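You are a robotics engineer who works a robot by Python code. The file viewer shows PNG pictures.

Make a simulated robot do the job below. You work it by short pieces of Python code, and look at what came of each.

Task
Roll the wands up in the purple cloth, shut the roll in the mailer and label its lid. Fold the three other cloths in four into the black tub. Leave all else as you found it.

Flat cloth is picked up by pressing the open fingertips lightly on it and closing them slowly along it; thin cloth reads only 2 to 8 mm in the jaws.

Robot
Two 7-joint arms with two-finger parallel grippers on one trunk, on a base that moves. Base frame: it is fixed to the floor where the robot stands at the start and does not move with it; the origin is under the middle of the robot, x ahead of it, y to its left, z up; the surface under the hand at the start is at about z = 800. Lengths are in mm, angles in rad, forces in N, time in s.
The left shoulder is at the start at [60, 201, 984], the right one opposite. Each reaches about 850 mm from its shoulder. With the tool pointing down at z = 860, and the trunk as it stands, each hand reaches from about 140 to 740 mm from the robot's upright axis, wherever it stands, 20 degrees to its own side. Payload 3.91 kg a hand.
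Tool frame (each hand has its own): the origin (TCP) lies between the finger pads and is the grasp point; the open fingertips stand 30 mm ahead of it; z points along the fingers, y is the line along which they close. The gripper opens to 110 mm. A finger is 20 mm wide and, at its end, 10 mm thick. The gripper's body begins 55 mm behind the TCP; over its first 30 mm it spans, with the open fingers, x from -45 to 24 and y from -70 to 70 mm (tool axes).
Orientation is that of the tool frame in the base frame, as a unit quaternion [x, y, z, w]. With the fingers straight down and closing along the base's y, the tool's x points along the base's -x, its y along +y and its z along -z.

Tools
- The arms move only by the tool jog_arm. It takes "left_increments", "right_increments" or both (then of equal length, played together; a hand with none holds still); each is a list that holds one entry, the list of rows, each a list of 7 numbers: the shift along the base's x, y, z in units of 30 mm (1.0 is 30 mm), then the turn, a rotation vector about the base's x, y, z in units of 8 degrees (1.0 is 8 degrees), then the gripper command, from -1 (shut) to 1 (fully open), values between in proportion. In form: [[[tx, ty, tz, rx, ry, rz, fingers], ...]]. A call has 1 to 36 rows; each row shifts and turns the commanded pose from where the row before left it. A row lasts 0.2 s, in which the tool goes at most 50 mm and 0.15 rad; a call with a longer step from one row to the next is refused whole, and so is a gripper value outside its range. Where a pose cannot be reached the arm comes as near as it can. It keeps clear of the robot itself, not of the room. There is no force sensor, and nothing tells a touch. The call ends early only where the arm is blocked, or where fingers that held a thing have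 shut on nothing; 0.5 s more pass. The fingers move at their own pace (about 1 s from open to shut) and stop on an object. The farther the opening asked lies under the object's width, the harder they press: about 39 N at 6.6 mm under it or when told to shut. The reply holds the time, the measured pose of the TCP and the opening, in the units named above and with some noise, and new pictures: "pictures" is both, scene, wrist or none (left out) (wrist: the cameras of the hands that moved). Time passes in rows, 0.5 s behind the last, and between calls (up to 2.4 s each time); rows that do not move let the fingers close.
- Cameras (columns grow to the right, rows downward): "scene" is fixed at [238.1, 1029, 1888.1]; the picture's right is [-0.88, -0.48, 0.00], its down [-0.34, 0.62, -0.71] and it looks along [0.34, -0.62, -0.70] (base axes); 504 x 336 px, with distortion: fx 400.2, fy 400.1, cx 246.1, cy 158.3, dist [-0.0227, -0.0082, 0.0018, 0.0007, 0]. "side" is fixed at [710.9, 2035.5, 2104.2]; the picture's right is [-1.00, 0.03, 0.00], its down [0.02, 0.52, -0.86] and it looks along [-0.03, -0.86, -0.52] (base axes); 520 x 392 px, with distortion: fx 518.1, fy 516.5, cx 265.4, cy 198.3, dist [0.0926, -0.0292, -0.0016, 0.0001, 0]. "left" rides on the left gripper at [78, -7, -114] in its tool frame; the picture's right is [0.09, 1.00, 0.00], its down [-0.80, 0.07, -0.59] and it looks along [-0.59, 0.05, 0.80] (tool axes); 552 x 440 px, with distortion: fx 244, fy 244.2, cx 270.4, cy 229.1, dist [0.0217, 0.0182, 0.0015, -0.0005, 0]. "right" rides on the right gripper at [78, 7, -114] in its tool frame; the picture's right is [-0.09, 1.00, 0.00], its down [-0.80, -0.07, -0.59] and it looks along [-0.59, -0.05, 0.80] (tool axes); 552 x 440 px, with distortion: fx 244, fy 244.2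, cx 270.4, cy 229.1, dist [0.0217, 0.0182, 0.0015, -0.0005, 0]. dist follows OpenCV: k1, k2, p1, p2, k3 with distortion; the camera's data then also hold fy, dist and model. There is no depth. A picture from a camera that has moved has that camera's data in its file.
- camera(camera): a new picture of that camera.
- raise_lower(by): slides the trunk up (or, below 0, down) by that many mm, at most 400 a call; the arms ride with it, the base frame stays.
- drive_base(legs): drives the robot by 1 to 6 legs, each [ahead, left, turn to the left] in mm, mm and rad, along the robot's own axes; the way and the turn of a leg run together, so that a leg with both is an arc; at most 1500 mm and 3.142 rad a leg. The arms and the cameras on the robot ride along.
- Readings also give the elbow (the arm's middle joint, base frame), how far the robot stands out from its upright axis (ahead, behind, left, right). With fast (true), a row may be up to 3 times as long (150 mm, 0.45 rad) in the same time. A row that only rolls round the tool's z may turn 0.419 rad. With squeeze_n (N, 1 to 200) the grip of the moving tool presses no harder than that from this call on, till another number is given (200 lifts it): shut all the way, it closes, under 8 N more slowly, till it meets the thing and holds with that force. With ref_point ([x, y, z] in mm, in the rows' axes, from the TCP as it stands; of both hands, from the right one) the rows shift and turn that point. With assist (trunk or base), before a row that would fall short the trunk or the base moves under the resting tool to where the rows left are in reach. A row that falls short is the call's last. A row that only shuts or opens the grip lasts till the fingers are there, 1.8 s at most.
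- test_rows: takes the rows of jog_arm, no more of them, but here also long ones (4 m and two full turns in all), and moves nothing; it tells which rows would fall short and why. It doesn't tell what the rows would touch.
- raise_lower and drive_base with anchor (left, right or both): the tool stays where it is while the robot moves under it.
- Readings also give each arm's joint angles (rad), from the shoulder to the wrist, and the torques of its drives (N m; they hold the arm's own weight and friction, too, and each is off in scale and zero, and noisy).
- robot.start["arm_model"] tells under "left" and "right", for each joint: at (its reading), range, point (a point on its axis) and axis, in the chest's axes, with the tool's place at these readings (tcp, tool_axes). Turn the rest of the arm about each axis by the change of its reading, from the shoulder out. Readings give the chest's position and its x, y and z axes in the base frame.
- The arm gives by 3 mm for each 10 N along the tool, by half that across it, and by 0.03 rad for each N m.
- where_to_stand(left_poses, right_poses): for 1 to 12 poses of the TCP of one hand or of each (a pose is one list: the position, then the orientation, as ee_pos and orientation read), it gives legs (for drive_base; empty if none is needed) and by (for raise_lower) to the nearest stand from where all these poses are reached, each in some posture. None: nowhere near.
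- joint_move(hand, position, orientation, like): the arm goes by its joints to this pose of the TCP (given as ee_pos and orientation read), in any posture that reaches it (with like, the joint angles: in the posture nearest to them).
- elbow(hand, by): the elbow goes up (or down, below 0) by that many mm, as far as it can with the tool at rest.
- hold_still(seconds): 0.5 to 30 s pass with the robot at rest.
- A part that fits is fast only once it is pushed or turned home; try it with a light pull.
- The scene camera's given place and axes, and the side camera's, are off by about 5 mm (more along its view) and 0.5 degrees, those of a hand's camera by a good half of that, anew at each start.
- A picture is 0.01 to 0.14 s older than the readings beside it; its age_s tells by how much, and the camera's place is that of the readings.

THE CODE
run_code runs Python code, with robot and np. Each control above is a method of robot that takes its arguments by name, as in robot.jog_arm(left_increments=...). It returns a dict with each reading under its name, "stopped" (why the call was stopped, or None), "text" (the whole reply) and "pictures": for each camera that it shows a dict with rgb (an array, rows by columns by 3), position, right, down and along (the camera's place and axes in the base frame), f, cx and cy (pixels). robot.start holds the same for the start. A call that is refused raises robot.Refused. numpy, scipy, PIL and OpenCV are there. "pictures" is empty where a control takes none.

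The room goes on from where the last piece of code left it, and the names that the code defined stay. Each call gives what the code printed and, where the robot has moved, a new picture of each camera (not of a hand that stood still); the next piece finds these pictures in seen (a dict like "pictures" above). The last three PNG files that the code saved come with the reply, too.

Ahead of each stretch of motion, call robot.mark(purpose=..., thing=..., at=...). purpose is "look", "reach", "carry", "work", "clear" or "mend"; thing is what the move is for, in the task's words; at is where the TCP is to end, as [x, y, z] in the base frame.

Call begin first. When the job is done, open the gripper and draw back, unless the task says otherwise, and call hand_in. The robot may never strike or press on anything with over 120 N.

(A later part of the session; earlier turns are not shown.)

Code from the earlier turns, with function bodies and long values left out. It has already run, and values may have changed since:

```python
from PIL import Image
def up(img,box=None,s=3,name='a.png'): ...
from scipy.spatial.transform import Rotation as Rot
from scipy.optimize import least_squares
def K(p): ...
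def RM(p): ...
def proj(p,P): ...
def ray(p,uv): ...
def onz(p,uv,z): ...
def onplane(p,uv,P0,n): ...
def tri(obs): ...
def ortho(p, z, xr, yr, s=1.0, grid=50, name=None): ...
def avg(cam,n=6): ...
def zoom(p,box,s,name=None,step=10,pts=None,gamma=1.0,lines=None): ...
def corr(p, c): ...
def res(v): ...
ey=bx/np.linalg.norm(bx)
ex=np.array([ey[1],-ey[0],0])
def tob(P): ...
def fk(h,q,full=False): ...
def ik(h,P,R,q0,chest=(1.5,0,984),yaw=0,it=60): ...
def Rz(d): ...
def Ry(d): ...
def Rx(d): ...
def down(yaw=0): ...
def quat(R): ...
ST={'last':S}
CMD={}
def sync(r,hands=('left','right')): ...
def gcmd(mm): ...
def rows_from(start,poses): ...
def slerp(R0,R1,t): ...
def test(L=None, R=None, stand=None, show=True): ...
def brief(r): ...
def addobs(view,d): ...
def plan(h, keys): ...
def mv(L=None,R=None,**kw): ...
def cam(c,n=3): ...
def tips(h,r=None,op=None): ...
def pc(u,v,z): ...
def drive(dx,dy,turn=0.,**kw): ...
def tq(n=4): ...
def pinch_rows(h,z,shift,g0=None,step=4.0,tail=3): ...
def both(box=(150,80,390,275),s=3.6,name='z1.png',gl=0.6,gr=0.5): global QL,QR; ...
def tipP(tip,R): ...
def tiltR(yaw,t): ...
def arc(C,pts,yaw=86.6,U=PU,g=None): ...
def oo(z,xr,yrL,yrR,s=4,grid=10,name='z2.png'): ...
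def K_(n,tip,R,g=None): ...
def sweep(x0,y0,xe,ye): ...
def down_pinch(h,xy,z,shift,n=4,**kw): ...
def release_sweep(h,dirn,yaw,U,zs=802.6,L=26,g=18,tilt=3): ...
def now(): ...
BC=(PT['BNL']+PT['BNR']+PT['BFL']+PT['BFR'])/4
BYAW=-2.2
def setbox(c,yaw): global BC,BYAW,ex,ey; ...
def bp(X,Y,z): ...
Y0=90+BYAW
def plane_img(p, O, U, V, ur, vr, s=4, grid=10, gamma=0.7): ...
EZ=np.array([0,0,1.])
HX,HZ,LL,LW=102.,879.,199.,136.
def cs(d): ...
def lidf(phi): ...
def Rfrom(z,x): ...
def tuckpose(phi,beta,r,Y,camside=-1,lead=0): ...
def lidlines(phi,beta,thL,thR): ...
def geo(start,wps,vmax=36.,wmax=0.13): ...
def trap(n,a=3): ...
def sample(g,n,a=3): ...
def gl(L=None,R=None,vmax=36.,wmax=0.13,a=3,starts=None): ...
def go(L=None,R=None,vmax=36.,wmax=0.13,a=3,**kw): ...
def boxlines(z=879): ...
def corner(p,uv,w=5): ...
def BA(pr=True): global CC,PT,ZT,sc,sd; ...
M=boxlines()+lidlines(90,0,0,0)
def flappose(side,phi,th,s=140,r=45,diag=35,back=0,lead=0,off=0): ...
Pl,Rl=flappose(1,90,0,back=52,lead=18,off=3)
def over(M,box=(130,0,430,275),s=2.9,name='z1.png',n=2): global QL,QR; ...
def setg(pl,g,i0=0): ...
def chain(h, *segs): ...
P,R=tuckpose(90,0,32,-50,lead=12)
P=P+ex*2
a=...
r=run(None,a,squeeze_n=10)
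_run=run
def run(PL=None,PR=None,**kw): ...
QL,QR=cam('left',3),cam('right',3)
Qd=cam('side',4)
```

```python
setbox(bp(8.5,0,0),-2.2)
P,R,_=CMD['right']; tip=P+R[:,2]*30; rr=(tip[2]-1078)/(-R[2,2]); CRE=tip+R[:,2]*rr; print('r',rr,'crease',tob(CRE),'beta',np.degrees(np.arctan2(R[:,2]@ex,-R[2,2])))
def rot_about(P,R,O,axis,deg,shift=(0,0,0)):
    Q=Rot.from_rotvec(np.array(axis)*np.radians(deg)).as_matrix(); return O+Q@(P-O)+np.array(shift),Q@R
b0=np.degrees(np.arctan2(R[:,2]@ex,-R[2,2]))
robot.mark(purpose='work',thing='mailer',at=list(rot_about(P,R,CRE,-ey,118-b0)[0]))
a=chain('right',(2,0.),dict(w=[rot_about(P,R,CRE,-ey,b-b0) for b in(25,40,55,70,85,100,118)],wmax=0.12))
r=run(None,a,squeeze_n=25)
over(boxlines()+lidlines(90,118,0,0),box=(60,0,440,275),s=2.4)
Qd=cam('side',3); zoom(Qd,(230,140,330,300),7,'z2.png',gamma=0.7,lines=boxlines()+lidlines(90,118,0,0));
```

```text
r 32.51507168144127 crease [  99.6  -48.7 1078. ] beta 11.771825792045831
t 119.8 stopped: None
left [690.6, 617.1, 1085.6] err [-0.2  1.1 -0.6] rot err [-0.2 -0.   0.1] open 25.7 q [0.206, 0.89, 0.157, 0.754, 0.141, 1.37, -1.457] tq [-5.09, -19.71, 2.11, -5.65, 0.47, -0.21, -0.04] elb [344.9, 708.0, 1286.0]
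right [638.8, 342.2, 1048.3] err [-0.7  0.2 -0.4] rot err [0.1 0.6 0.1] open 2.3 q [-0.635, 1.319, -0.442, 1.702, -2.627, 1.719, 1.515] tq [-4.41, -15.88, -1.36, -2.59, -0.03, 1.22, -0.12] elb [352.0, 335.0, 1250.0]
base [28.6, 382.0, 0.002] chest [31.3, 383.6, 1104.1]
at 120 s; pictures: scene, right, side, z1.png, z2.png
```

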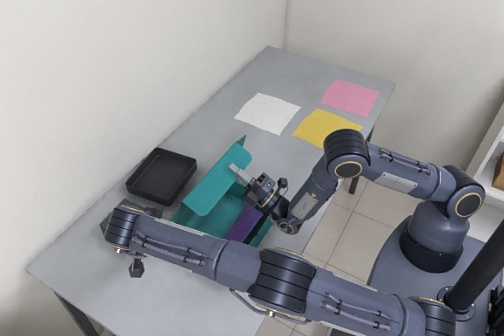

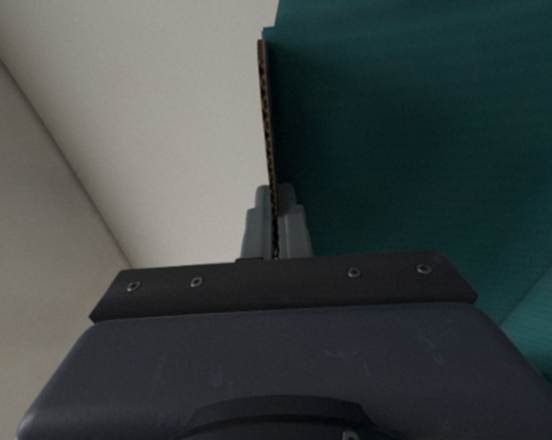

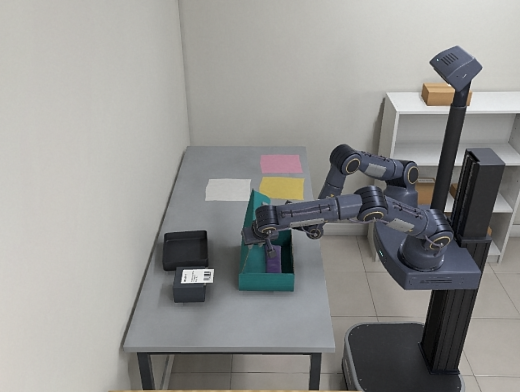

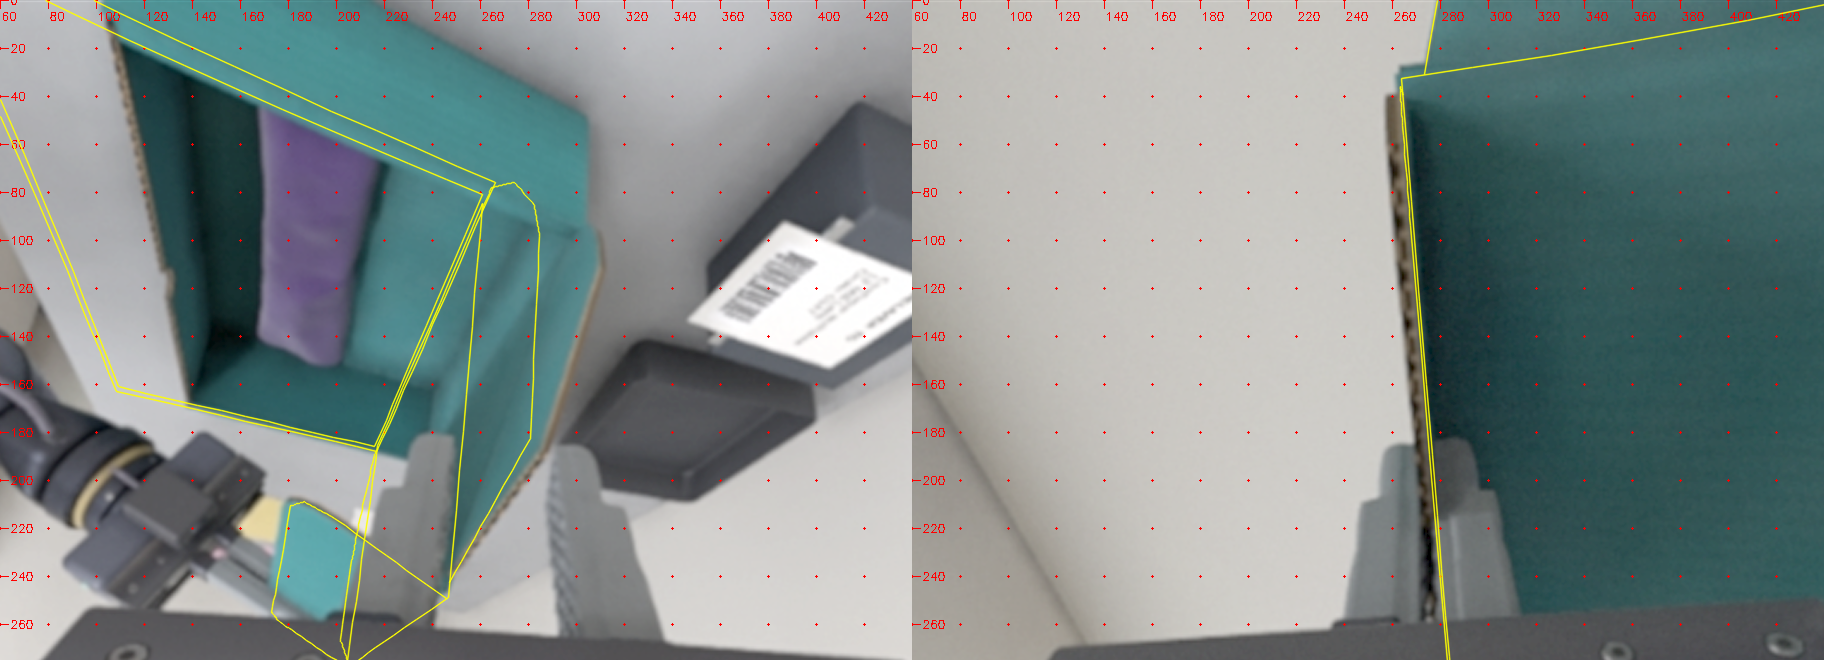

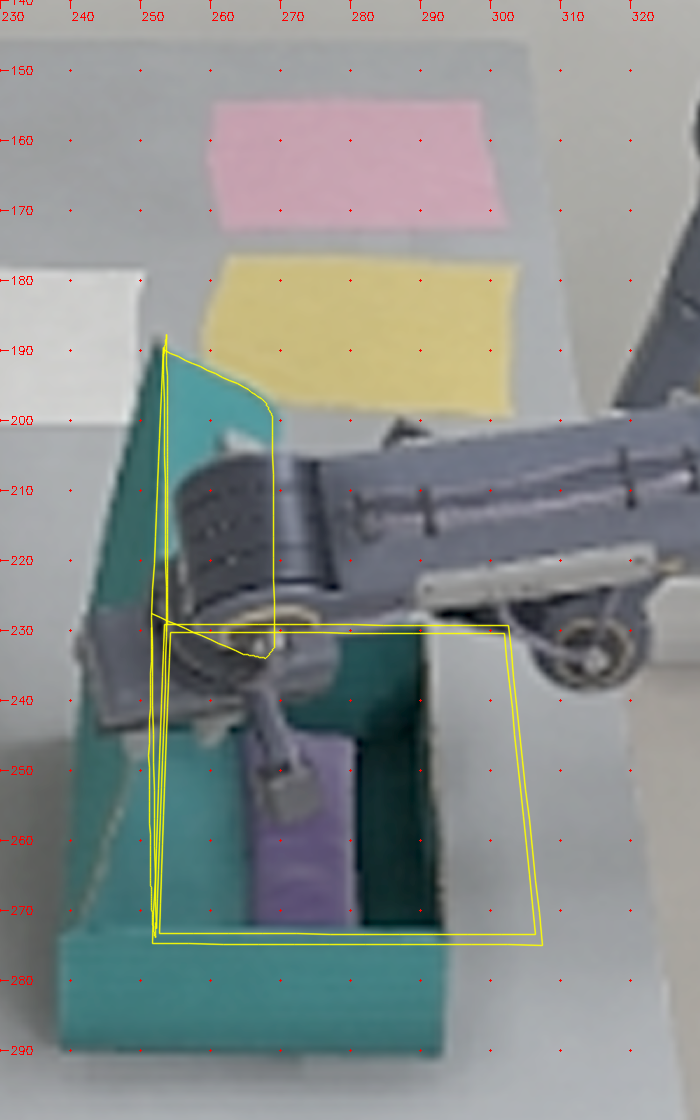

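```python
P,R,_=CMD['right']
tgt=rot_about(P,R,CRE,-ey,-29,shift=-ex*26-EZ*1.5)
robot.mark(purpose='mend',thing='mailer',at=list(tgt[0]))
r=go(R=[rot_about(P,R,CRE,-ey,-16,shift=-ex*4-EZ*1.5),tgt],wmax=0.08,vmax=12)
setbox(bp(-8.5,0,0),-2.2)
over(boxlines()+lidlines(90,89,0,0),box=(60,0,440,275),s=2.4)
Qd=cam('side',3); zoom(Qd,(230,140,330,300),7,'z2.png',gamma=0.7,lines=boxlines()+lidlines(90,89,0,0));
```

```text
t 121.9 stopped: None
left [690.6, 617.1, 1085.4] err [-0.2  1.1 -0.8] rot err [-0.2 -0.   0.1] open 25.7 q [0.204, 0.892, 0.155, 0.75, 0.141, 1.374, -1.457] tq [-5.27, -19.91, 2.02, -5.81, 0.47, -0.17, 0.02] elb [345.0, 707.0, 1284.0]
right [606.4, 343.2, 1077.9] err [ 0.2 -0.1  0.3] rot err [ 0.2  0.1 -0.2] open 2.3 q [-0.817, 0.92, -0.443, 1.99, -2.536, 1.147, 1.354] tq [-3.57, -11.64, -0.37, -2.62, -0.11, 0.81, -0.04] elb [273.0, 295.0, 1363.0]
base [28.6, 382.0, 0.002] chest [30.9, 383.5, 1103.0]
at 122 s; pictures: scene, right, side, z1.png, z2.png
```

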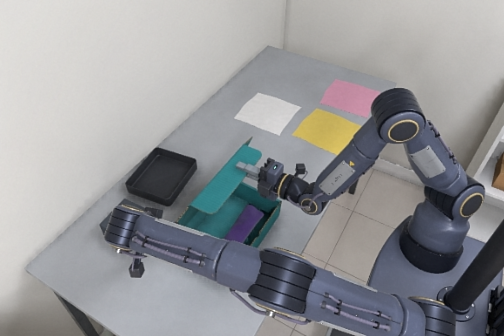

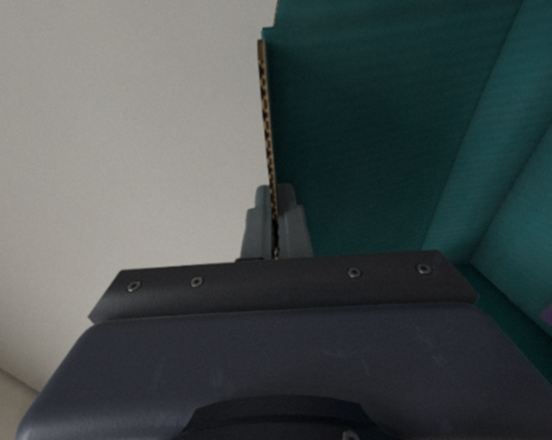

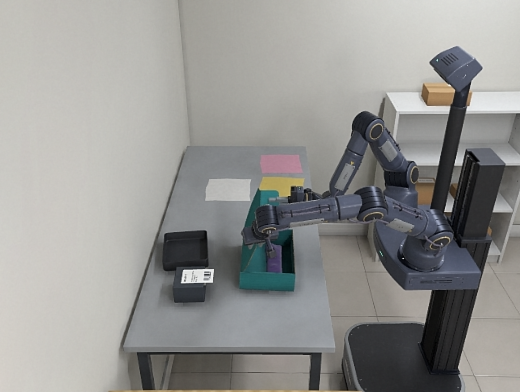

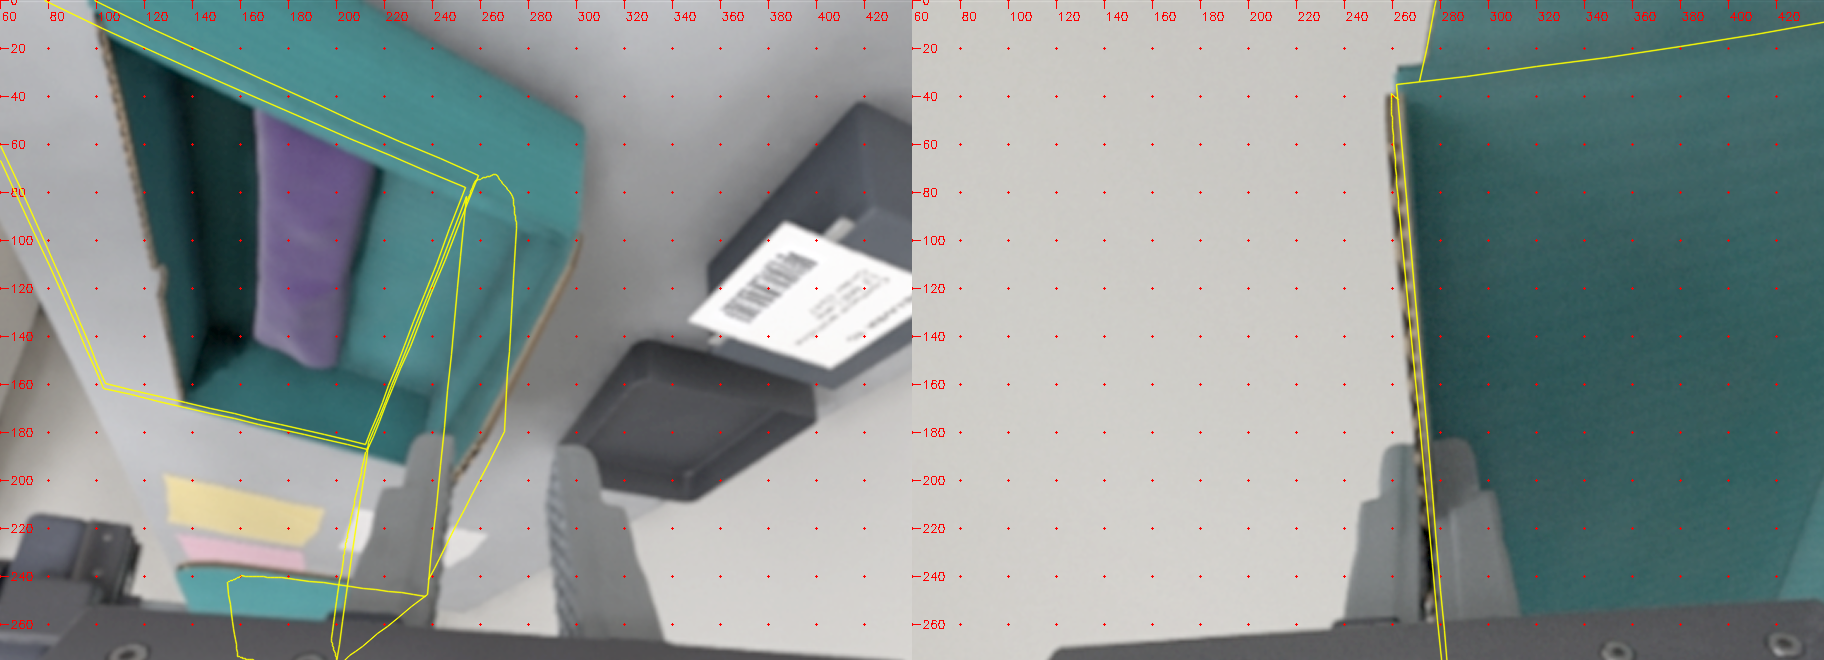

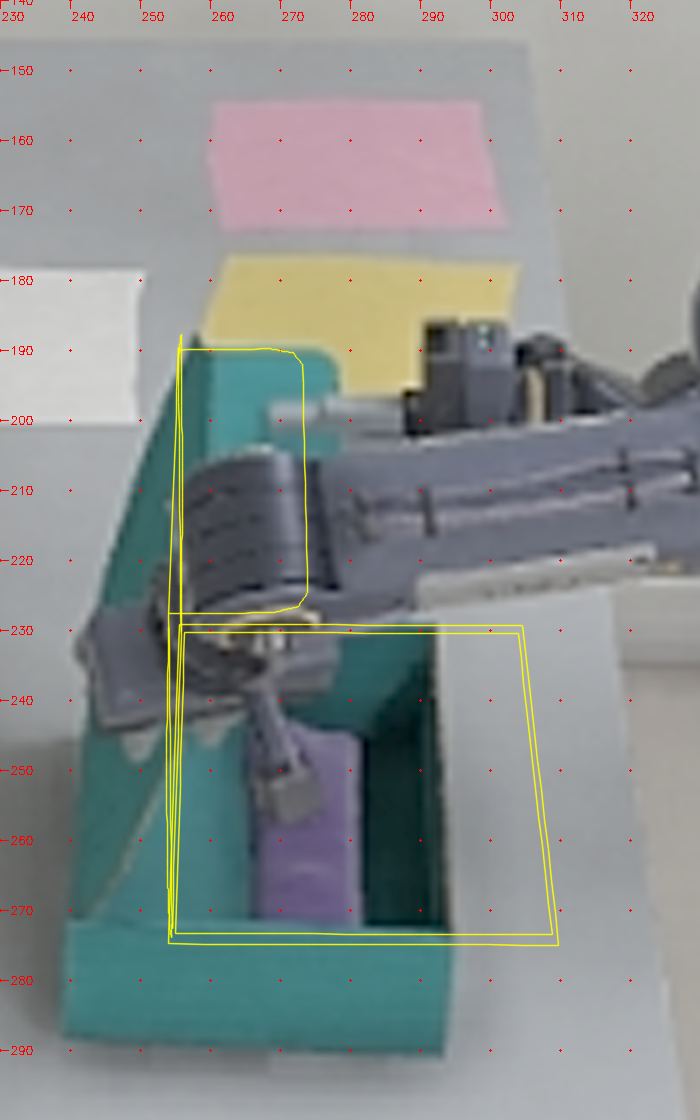

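```python
P,R,_=CMD['right']
robot.mark(purpose='clear',thing='mailer',at=list(P-ex*60+EZ*5))
a=chain('right',dict(w=[(P-EZ*12,R)],vmax=8,a=2),(3,50.),dict(w=[(P-EZ*2-ex*25,R,50),(P-ex*70+EZ*15,R,40)],vmax=25))
r=run(None,a)
over(boxlines()+lidlines(90,89,0,0),box=(60,0,440,275),s=2.4)
Qd=cam('side',3); Qs=cam('scene',3)
Image.fromarray(np.hstack([zoom(Qd,(220,160,330,300),7,gamma=0.7),zoom(Qs,(160,120,300,260),7,gamma=0.7)])).save('z2.png')
```

```text
t 125.7 stopped: None
left [690.6, 617.2, 1085.3] err [-0.2  1.2 -0.9] rot err [-0.2 -0.   0.1] open 25.7 q [0.204, 0.894, 0.155, 0.749, 0.14, 1.374, -1.457] tq [-5.14, -20.29, 2.23, -5.46, 0.51, -0.17, 0.0] elb [346.0, 707.0, 1284.0]
right [535.7, 346.1, 1092.7] err [-0.6  0.1  0.1] rot err [-0.1  0.4  0.3] open 41.0 q [-0.946, 0.819, -0.415, 2.203, -2.44, 1.246, 1.342] tq [-2.63, -10.55, -0.78, -2.75, -0.06, 1.09, -0.01] elb [233.0, 290.0, 1389.0]
base [28.6, 382.0, 0.002] chest [30.8, 383.6, 1103.4]
at 126 s; pictures: scene, right, side, z1.png, z2.png
```

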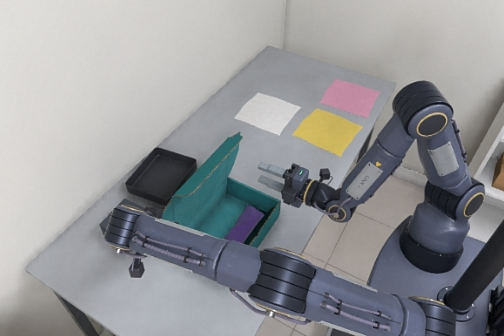

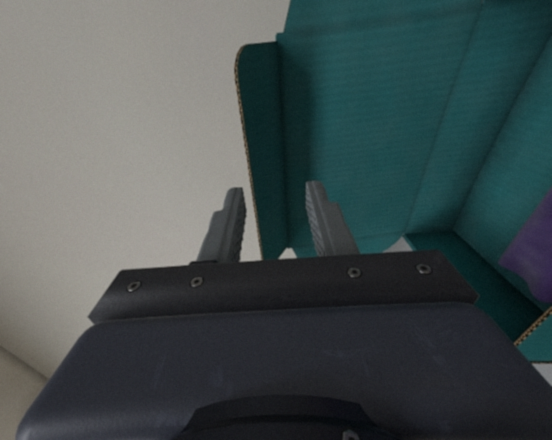

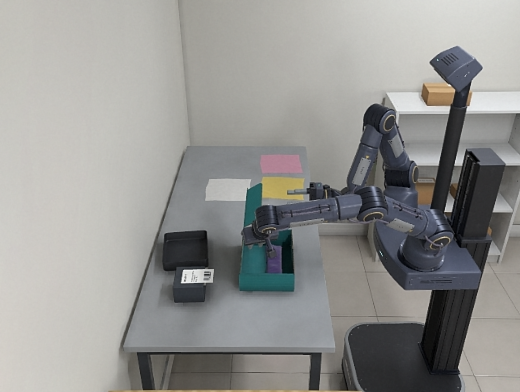

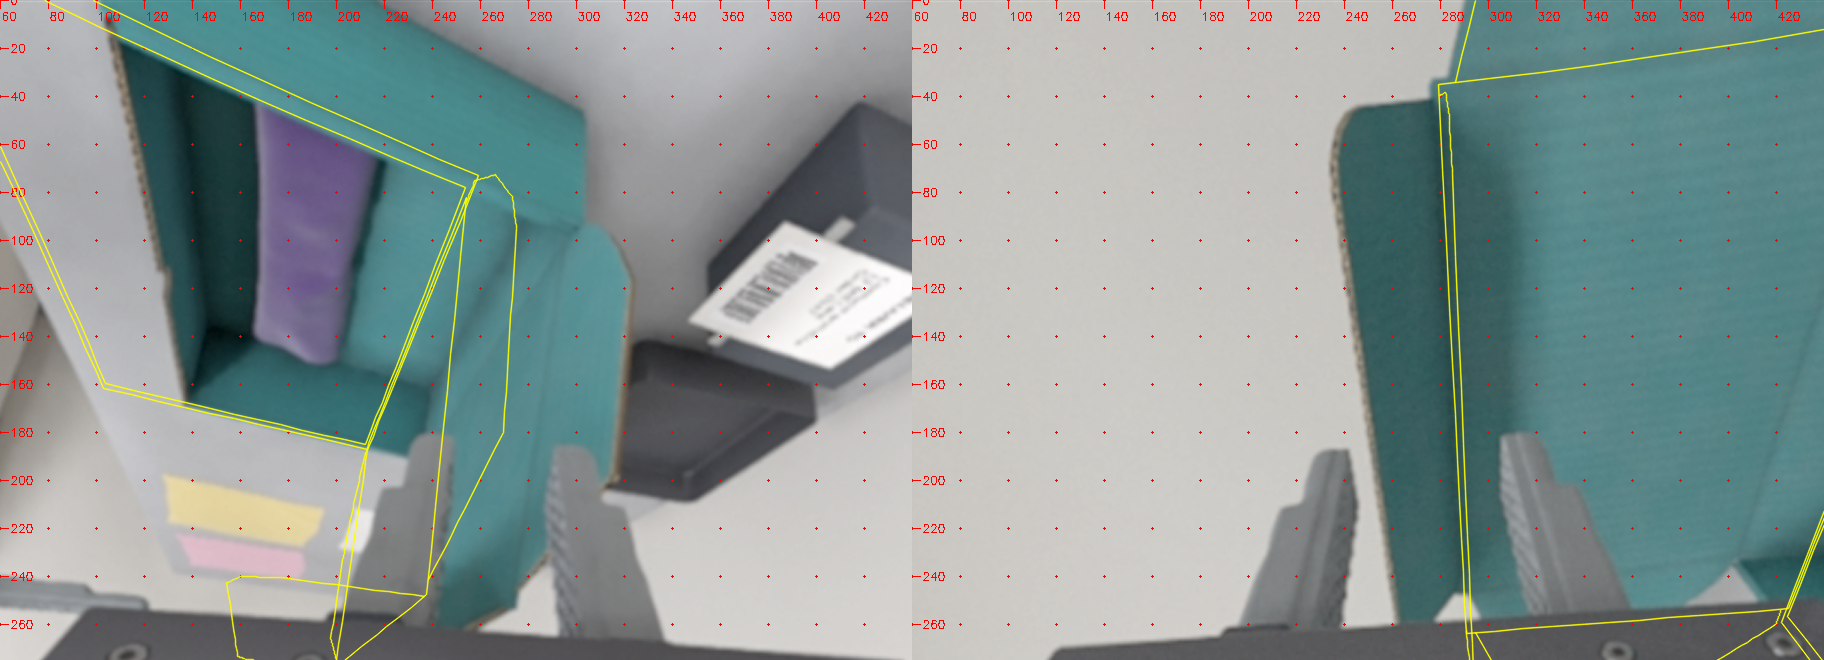

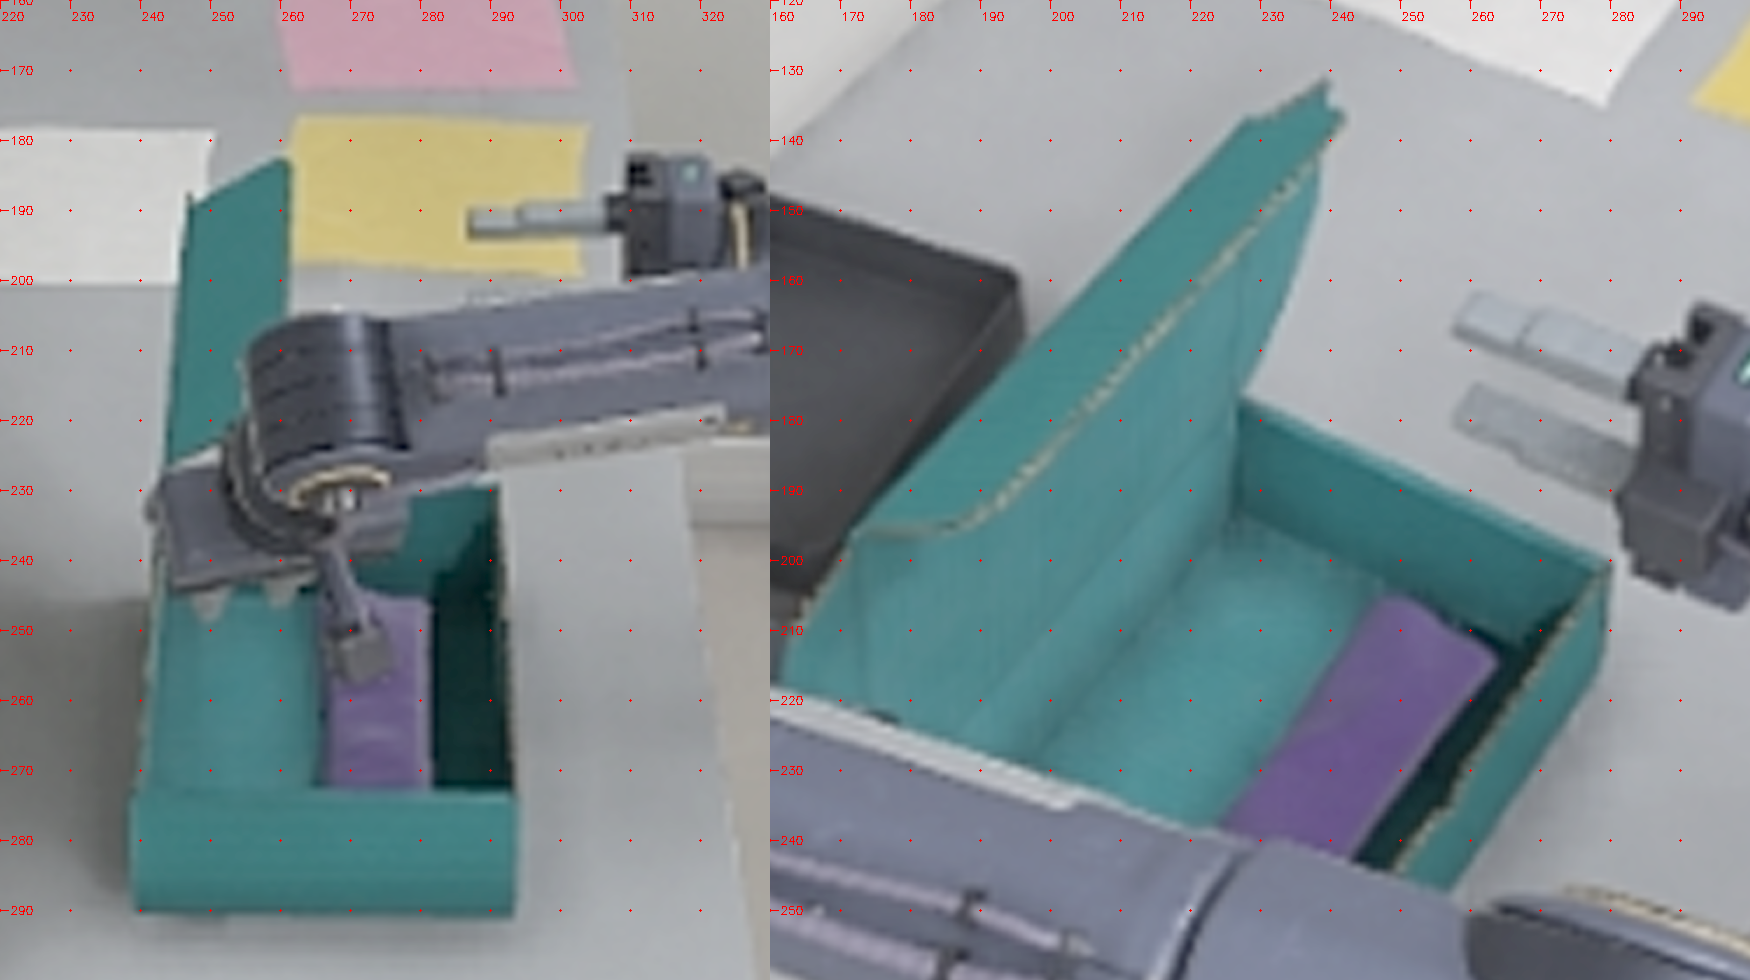

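```python
BOX0=(BC.copy(),BYAW)
def mpt(name,st):
    phi,beta,thL,thR=st; H,S_,N_=lidf(phi); k=name[0]
    if k=='b': return bp(*name[1])
    if k=='l': return H+S_*name[1][0]+ey*name[1][1]
    if k=='t': c,s=cs(beta); return H+S_*LL+(S_*c+N_*s)*name[1][0]+ey*name[1][1]
    side=1 if k=='L' else -1; c,s=cs(thL if side>0 else thR)
    return H+side*ey*LW+S_*name[1][0]+(side*ey*c+N_*s)*name[1][1]
def fitbox(pts,lines,st0,free=(1,1,1,1)):
    c0,y0=BC.copy(),BYAW
    def res(v):
        setbox(v[:2],v[2]); st=v[3:]; r=[]
        for Q,n,uv in pts: r+=list(proj(Q,mpt(n,st))-uv)
        for Q,n1,n2,uv in lines:
            a,b=mpt(n1,st)-Q['position'],mpt(n2,st)-Q['position']; nn=np.cross(a,b); nn/=np.linalg.norm(nn); r.append(nn@ray(Q,uv)*Q['f'])
        r+=list((st-np.array(st0))*np.where(np.array(free)>0,0.003,10)); r+=list((v[:3]-np.r_[c0[:2],y0])*0.003)
        return np.array(r)
    s=least_squares(res,np.r_[c0[:2],y0,st0]); res(s.x)
    print('box',BC.round(1),round(BYAW,2),'phi,beta,thL,thR',s.x[3:].round(1),'res',s.fun[:-7].round(1))
    return s.x[3:]
pts=[(QL,('b',(102.5,149,800)),(303.7,46.3)),(QL,('b',(-102.5,-149,879)),(138.3,167.5)),(QL,('b',(102.5,149,879)),(303,92.5)),(QL,('L',(166,72)),(317,200)),(QL,('l',(199,136)),(275.4,253)),
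 (QR,('l',(199,-136)),(276.3,33)),(Qd,('b',(102.5,149,800)),(239,290)),(Qd,('b',(-102.5,149,800)),(293.5,291)),(Qs,('l',(199,136)),(171.7,196)),(Qs,('l',(199,-136)),(227.5,137.5)),(Qs,('R',(166,72)),(239.3,131.5)),(Qs,('b',(-102.5,-149,879)),(279.8,200.5))]
T1,T2=('t',(70,-100)),('t',(70,100))
lines=[(QR,T1,T2,(235.5,80)),(QR,T1,T2,(261.7,257.5)),(Qd,T1,T2,(261.5,195)),(Qs,T1,T2,(213,170))]
LS=fitbox(pts,lines,[82,52,0,0])
M=boxlines()+lidlines(*LS)
a=zoom(QL,(60,0,440,275),2.4,step=20,gamma=0.7,lines=M); b=zoom(QR,(170,0,550,275),2.4,step=20,gamma=0.55,lines=M); Image.fromarray(np.hstack([a,b])).save('z1.png')
```

```text
box [644.6 387.6   0. ] -2.55 phi,beta,thL,thR [84.5 49.  -0.8  0.2] res [-0.3  0.2 -1.7  2.5 -0.6  1.6  2.1 -5.6 -1.1 -0.   1.6 -1.2  0.   0.6
  0.1 -0.  -0.2  0.2  0.3 -1.   0.2 -0.5  0.5 -0.8  0.8  0.7 -1.3 -2.3]
at 126 s; pictures: z1.png
```

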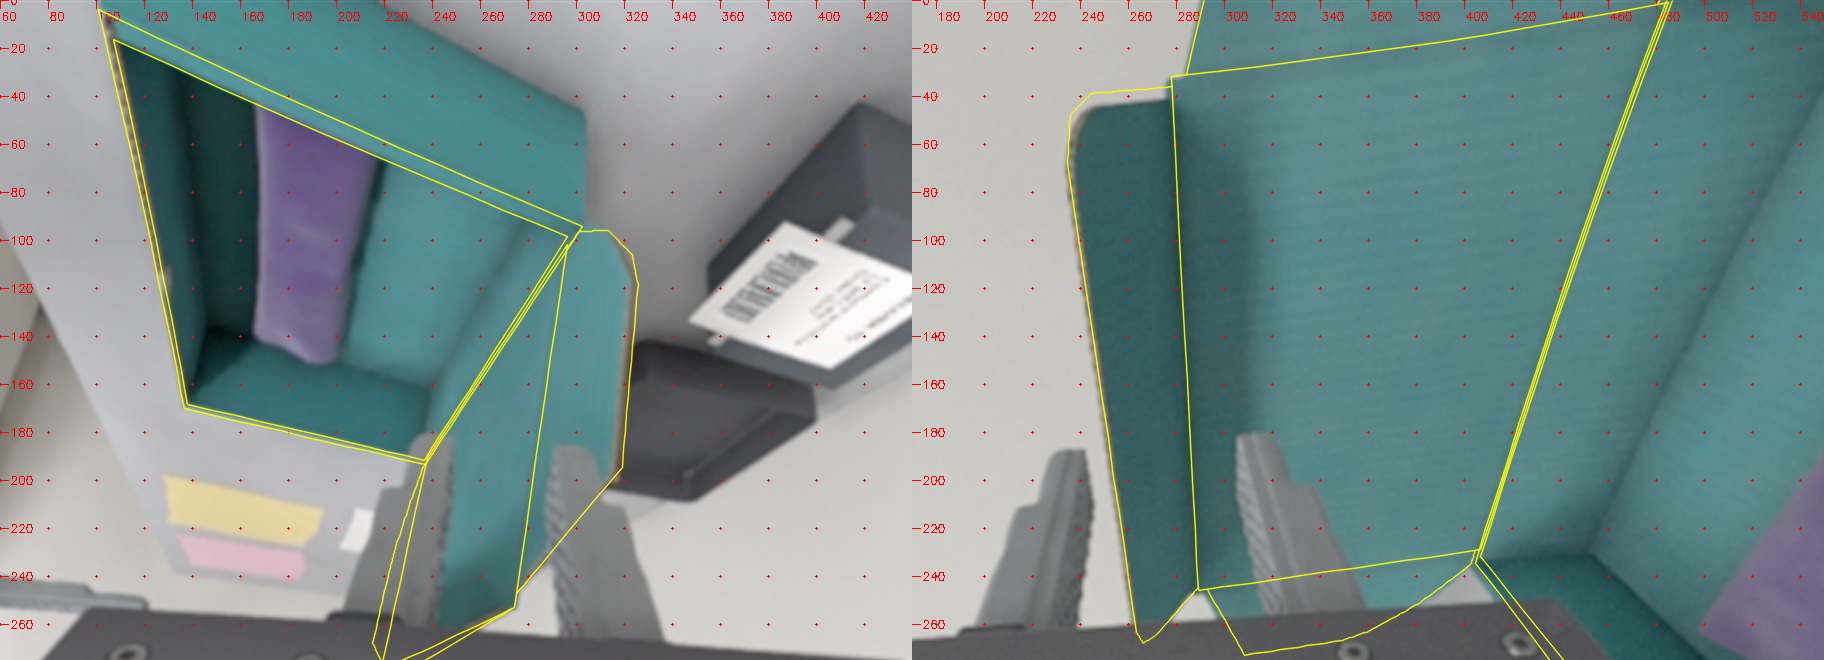

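```python
def fp(side,phi,th,back=0,**k): return flappose(side,phi,th,s=135,r=50,diag=37,back=back,**k)
off=np.array([52,0,0.])
seq=lambda sd_:[fp(sd_,84.5,0,back=52,lead=10),fp(sd_,84.5,0),fp(sd_,80,45),fp(sd_,72,92),fp(sd_,55,92),fp(sd_,35,92),fp(sd_,35,92,back=42)]
r=test(L=[(CMD['left'][0]+off,CMD['left'][1])]+seq(1),R=[(np.array([640,230,1130]),Rz(20)@tiltR(Y0,-45))]+seq(-1),stand=off)
print(tob(fp(1,35,92)[0]),fp(1,35,92)[1].round(2))
```

```text
every row is in reach
[-68.2 133.6 914.5] [[ 0.03  0.02  1.  ]
 [-0.03  1.   -0.02]
 [-1.   -0.03  0.03]]
at 126 s; pictures: scene, side
```

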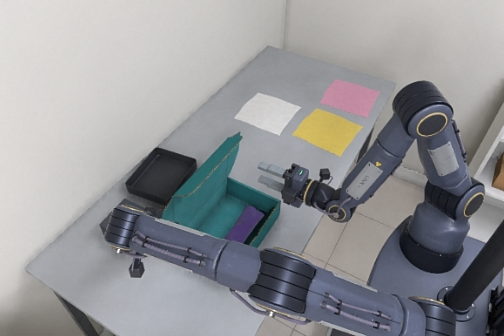

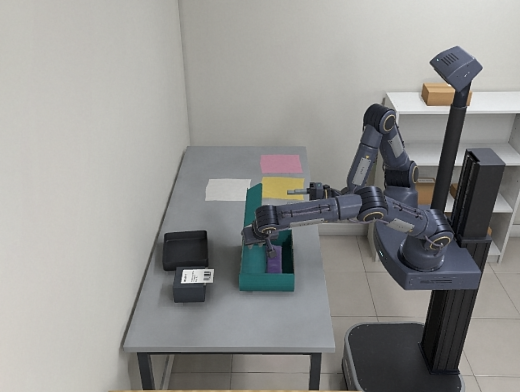

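```python
robot.mark(purpose='reach',thing='mailer',at=list(fp(-1,84.5,0)[0]))
r=drive(52,0)
Pr,Rr_=fp(-1,84.5,0,back=52,lead=8); Pl,Rl=fp(1,84.5,0,back=52,lead=8)
r=go(L=[(Pl,Rl,24)],R=[(np.array([625,215,1112]),slerp(CMD['right'][1],Rr_,0.55),30),(Pr,Rr_,24)])
over(boxlines()+lidlines(*LS),box=(100,0,440,275),s=2.6)
```

```text
t 127.0 stopped: None
left [743.9, 616.6, 1084.7] err [0. 0. 0.] rot err [0. 0. 0.] open 25.7 q [0.204, 0.894, 0.155, 0.749, 0.14, 1.374, -1.457] tq [-5.21, -20.98, 2.08, -5.34, 0.48, -0.21, -0.01] elb [398.0, 707.0, 1284.0]
right [589.1, 345.3, 1091.8] err [0. 0. 0.] rot err [0. 0. 0.] open 41.0 q [-0.942, 0.824, -0.415, 2.203, -2.443, 1.251, 1.349] tq [-3.23, -11.21, -0.87, -2.36, -0.08, 1.19, -0.02] elb [286.0, 291.0, 1388.0]
base [76.9, 381.5, -0.0] chest [83.7, 383.6, 1103.3]
t 130.5 stopped: None
left [733.1, 618.5, 1079.5] err [-1.2 -0.5  1.2] rot err [-0.1  0.  -0. ] open 25.7 q [0.262, 0.887, 0.222, 0.789, 0.152, 1.381, -1.688] tq [-5.61, -19.57, 2.43, -5.7, 0.51, 0.01, 0.08] elb [393.0, 721.0, 1281.0]
right [712.6, 148.0, 1078.4] err [-0.8 -1.2  0.1] rot err [-0.3  0.1 -0. ] open 25.0 q [0.028, 0.78, -0.318, 1.007, -2.576, -1.299, 1.309] tq [-5.2, -16.77, 0.76, -5.49, 0.85, -0.14, -0.02] elb [378.0, 93.0, 1327.0]
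base [76.8, 381.5, -0.0] chest [83.6, 382.7, 1103.5]
at 130 s; pictures: scene, right, left, side, z1.png
```

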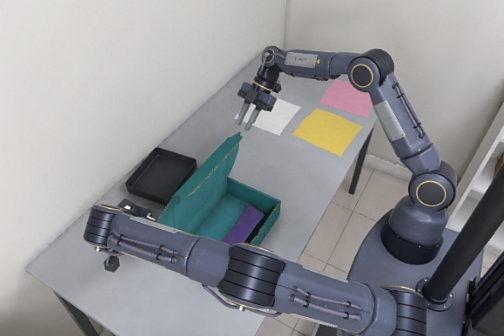

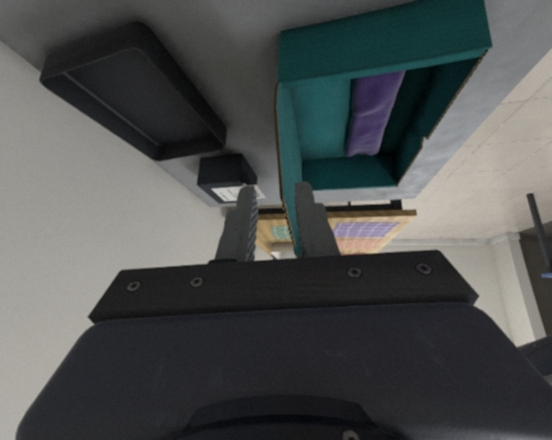

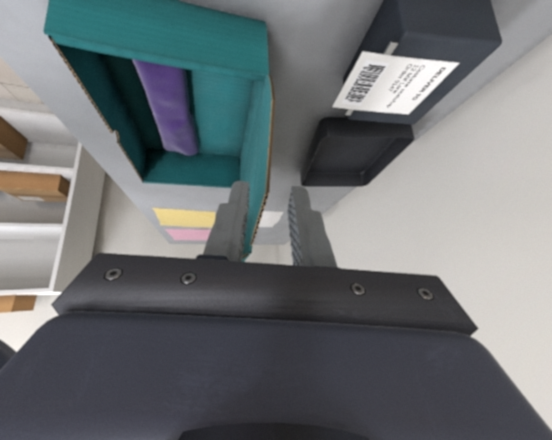

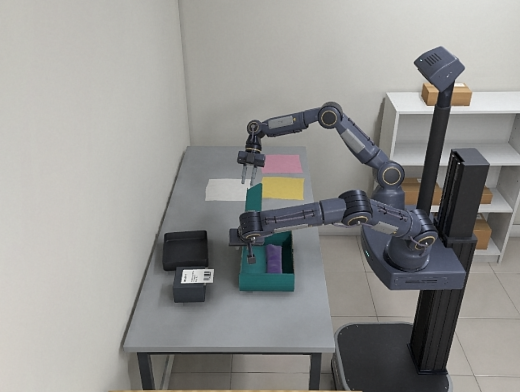

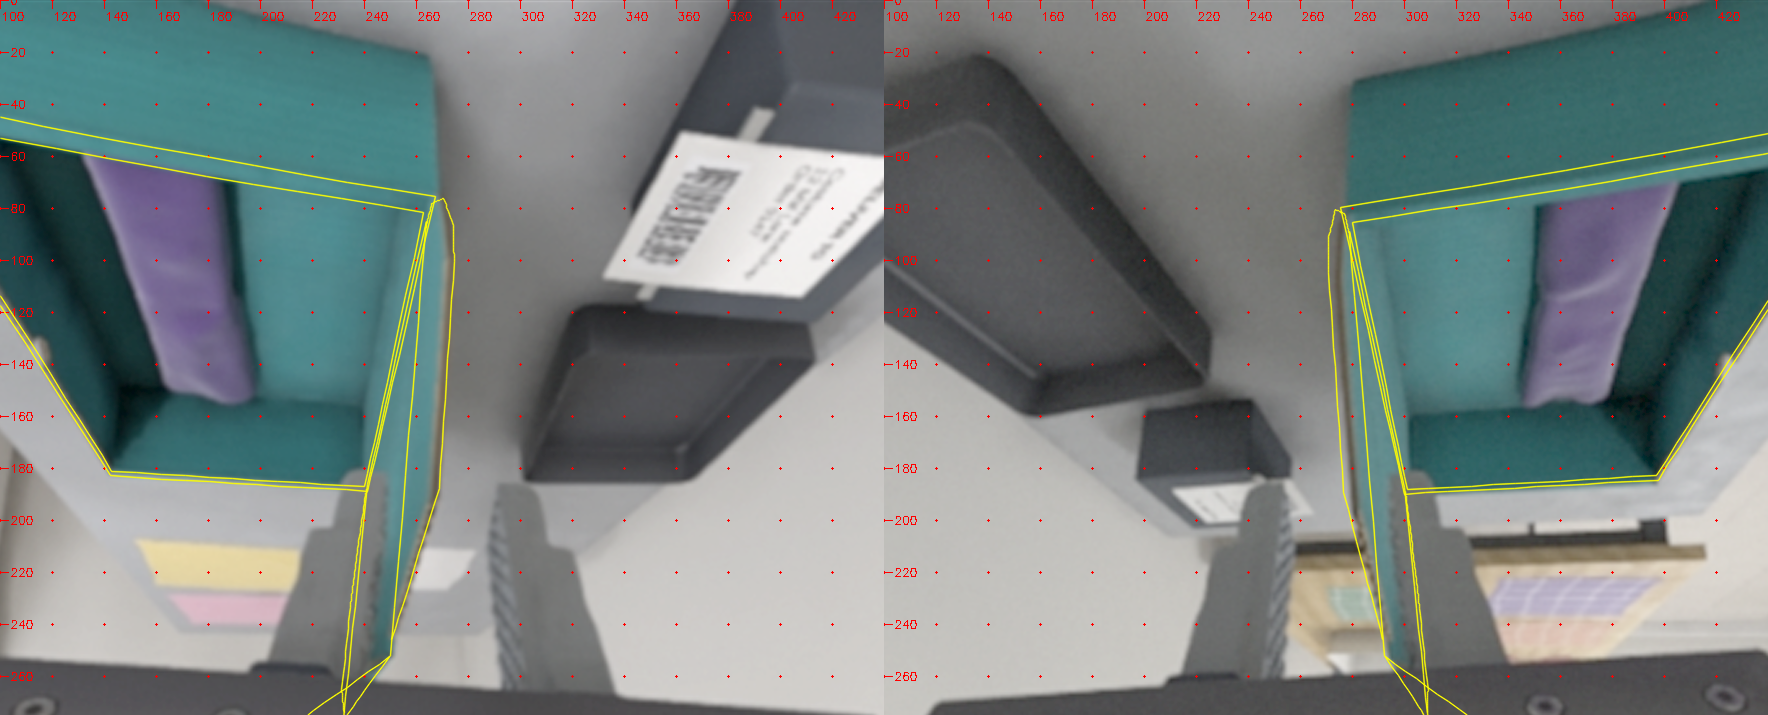

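```python
Image.fromarray(np.hstack([zoom(QL,(20,0,300,210),3.2,step=20,gamma=.7),zoom(QR,(250,0,530,210),3.2,step=20,gamma=.55)])).save('z1.png')
pts=[(QL,('b',(102,149,800)),(265,21.5)),(QL,('b',(102,149,879)),(268,74.5)),(QL,('b',(-99.5,-140.5,879)),(143,181)),(QR,('b',(102,-149,800)),(280.5,31)),(QR,('b',(102,-149,879)),(278,81)),(QR,('b',(-99.5,140.5,879)),(397,183.5))]
lines=[(QL,('L',(90,72)),('L',(160,72)),(270.5,120)),(QL,('L',(90,72)),('L',(160,72)),(267.6,172)),(QR,('R',(90,72)),('R',(160,72)),(276.2,120)),(QR,('R',(90,72)),('R',(160,72)),(279,175))]
LS=fitbox(pts,lines,[84.5,49,0,0],free=(1,0,0,0))
```

```text
box [644.3 390.1   0. ] -2.82 phi,beta,thL,thR [83.8 49.   0.   0. ] res [ 0.1 -2.5 -0.6 -0.7 -1.3 -0.6 -1.1 -3.3 -0.7 -0.2 -0.4 -0.1  0.9 -0.3
 -1.   0.8]
at 130 s; pictures: z1.png
```

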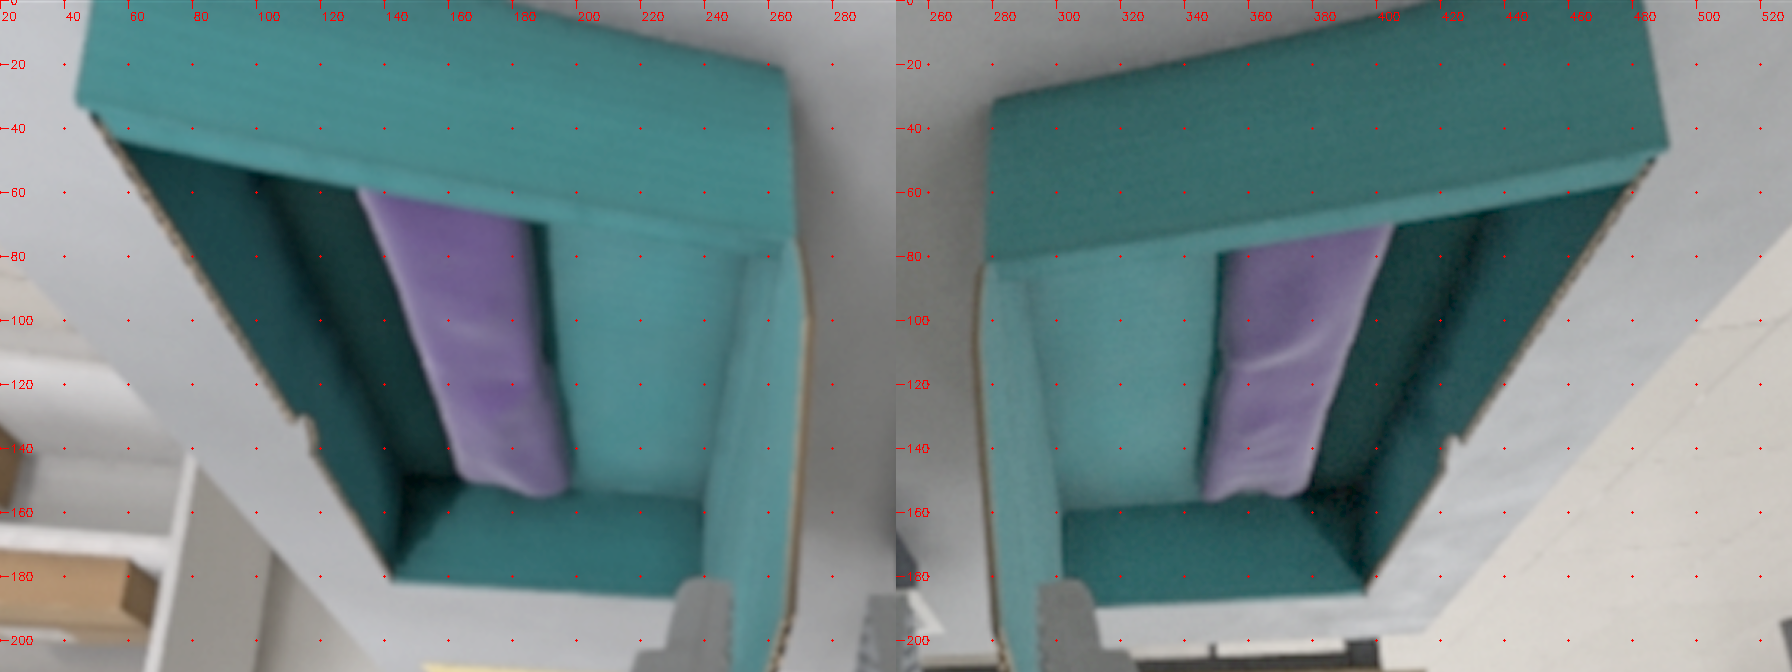

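```python
PH=83.8
def seq(sd_): return [fp(sd_,PH,0)]+[fp(sd_,PH-10*t/92,t) for t in(12,24,36,48,60,72,82,92)]+[fp(sd_,p,92) for p in(66,58,50,42,35)]+[fp(sd_,35,92,back=20),fp(sd_,35,92,back=42)]
r=test(L=seq(1),R=seq(-1))
q=ST['last']['right_joint angles']; ch=np.array(ST['last']['chest position'])
for P,R in seq(-1):
    q,e1,e2=ik('right',P,R,q,ch); print(q.round(2),round(e1,1),round(e2,1))
```

```text
every row is in reach
[ 0.02  0.89 -0.28  0.98 -2.59 -1.28  1.21] 0.0 0.0
[-0.02  0.75 -0.29  1.26 -2.52 -1.02  1.26] 0.1 0.0
[-0.05  0.65 -0.3   1.48 -2.43 -0.78  1.3 ] 0.1 0.0
[-0.08  0.57 -0.27  1.68 -2.3  -0.53  1.33] 0.1 0.0
[-0.05  0.52 -0.15  1.84 -2.09 -0.25  1.27] 0.0 0.0
[ 0.36  0.54  0.46  1.96 -2.08  0.2   1.31] 0.0 0.0
[ 0.45  0.63  0.7   2.03 -2.21  0.55  1.58] 0.0 0.0
[ 0.4   0.7   0.74  2.06 -2.23  0.79  1.77] 0.1 0.0
[ 0.31  0.77  0.75  2.06 -2.21  1.    1.93] 0.0 0.0
[ 0.31  0.84  0.7   2.17 -2.49  1.17  2.15] 0.0 0.0
[ 0.3   0.96  0.62  2.24 -2.74  1.39  2.29] 0.2 0.0
[-0.13  1.    0.08  2.26 -2.81  1.51  2.78] 0.0 0.0
[-0.24  1.19 -0.06  2.22 -2.81  1.74  2.95] 2.7 0.8
[-0.22  1.34 -0.05  2.14 -2.81  1.94  2.95] 8.8 2.7
[-0.22  1.34 -0.04  2.18 -2.81  1.96  2.95] 11.0 2.8
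[-0.22  1.32 -0.03  2.23 -2.81  1.96  2.95] 19.6 4.1
at 130 s; pictures: scene, side
```

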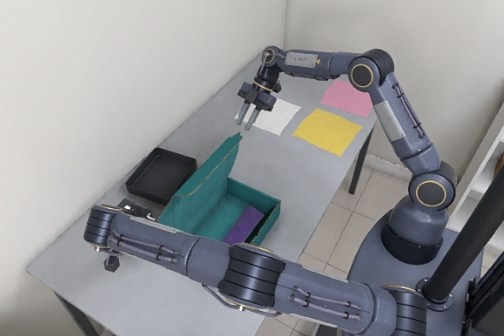

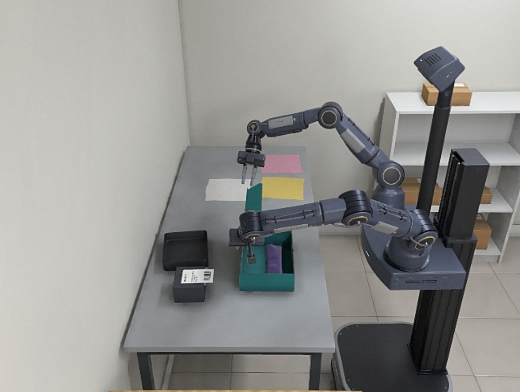

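```python
def two(segL,segR,**kw): return gl(L=segL,R=segR,**kw)
foldL=[fp(1,PH-10*t/92,t) for t in(12,24,36,48,60,72,82,92)]; foldR=[fp(-1,PH-10*t/92,t) for t in(12,24,36,48,60,72,82,92)]
tipL=[fp(1,p,92) for p in(66,58,50,42,35)]; tipR=[fp(-1,p,92) for p in(66,58,50,42,35)]
st={'left':[*fp(1,PH,0),0],'right':[*fp(-1,PH,0),0]}
a,b=gl(L=foldL+tipL,R=foldR+tipR,starts=st,wmax=0.11); print(len(a))
a=[tuple(st['left'])]+a; b=[tuple(st['right'])]+b
print(robot.test_rows(left_increments=[rows_from(CMD['left'],a)],right_increments=[rows_from(CMD['right'],b)])['text'])
```

```text
24
every row is in reach
at 130 s; pictures: scene, side
```

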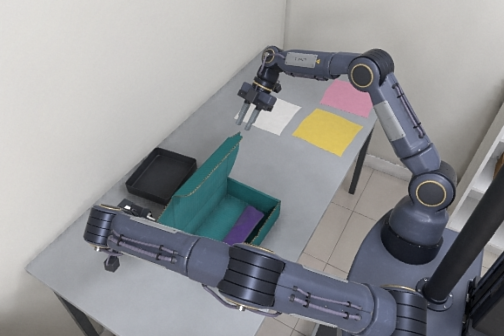

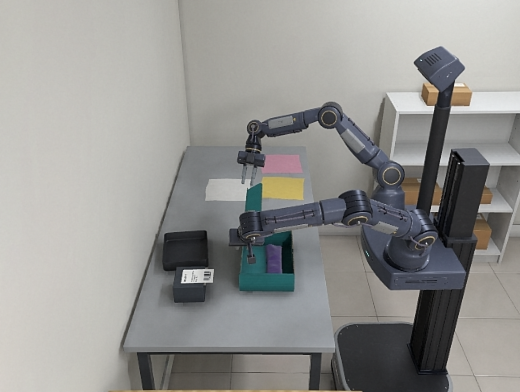

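```python
def trim(hs=('left','right')):
    for h in hs: CMD[h][0]=np.array(ST['last'][h+'_ee_pos'],float)
trim()
robot.mark(purpose='reach',thing='mailer',at=list(fp(-1,PH,0)[0]))
a=chain('left',dict(w=[fp(1,PH,0,back=26,lead=3),fp(1,PH,0)+(20,)],vmax=16,a=2),(4,0.))
b=chain('right',dict(w=[fp(-1,PH,0,back=26,lead=3),fp(-1,PH,0)+(20,)],vmax=16,a=2),(4,0.))
r=run(a,b,squeeze_n=30)
over(boxlines()+lidlines(*LS),box=(100,0,440,275),s=2.6)
```

```text
t 134.2 stopped: None
left [738.8, 589.6, 1037.0] err [ 0.7 -0.2 -0. ] rot err [ 0.1 -0.  -0.2] open 2.2 q [0.232, 0.997, 0.232, 0.742, 0.112, 1.391, -1.798] tq [-5.8, -21.17, 2.71, -5.41, 0.7, -0.04, 0.01] elb [417.0, 708.0, 1254.0]
right [718.2, 182.4, 1037.3] err [0.2 0.2 0.3] rot err [-0.4  0.1 -0. ] open 2.2 q [-0.035, 0.887, -0.386, 0.991, -2.513, -1.295, 1.18] tq [-6.35, -17.35, 1.22, -5.63, 1.19, -0.37, -0.04] elb [402.0, 117.0, 1308.0]
base [76.8, 381.5, -0.0] chest [83.8, 382.7, 1103.9]
at 134 s; pictures: scene, right, left, side, z1.png
```

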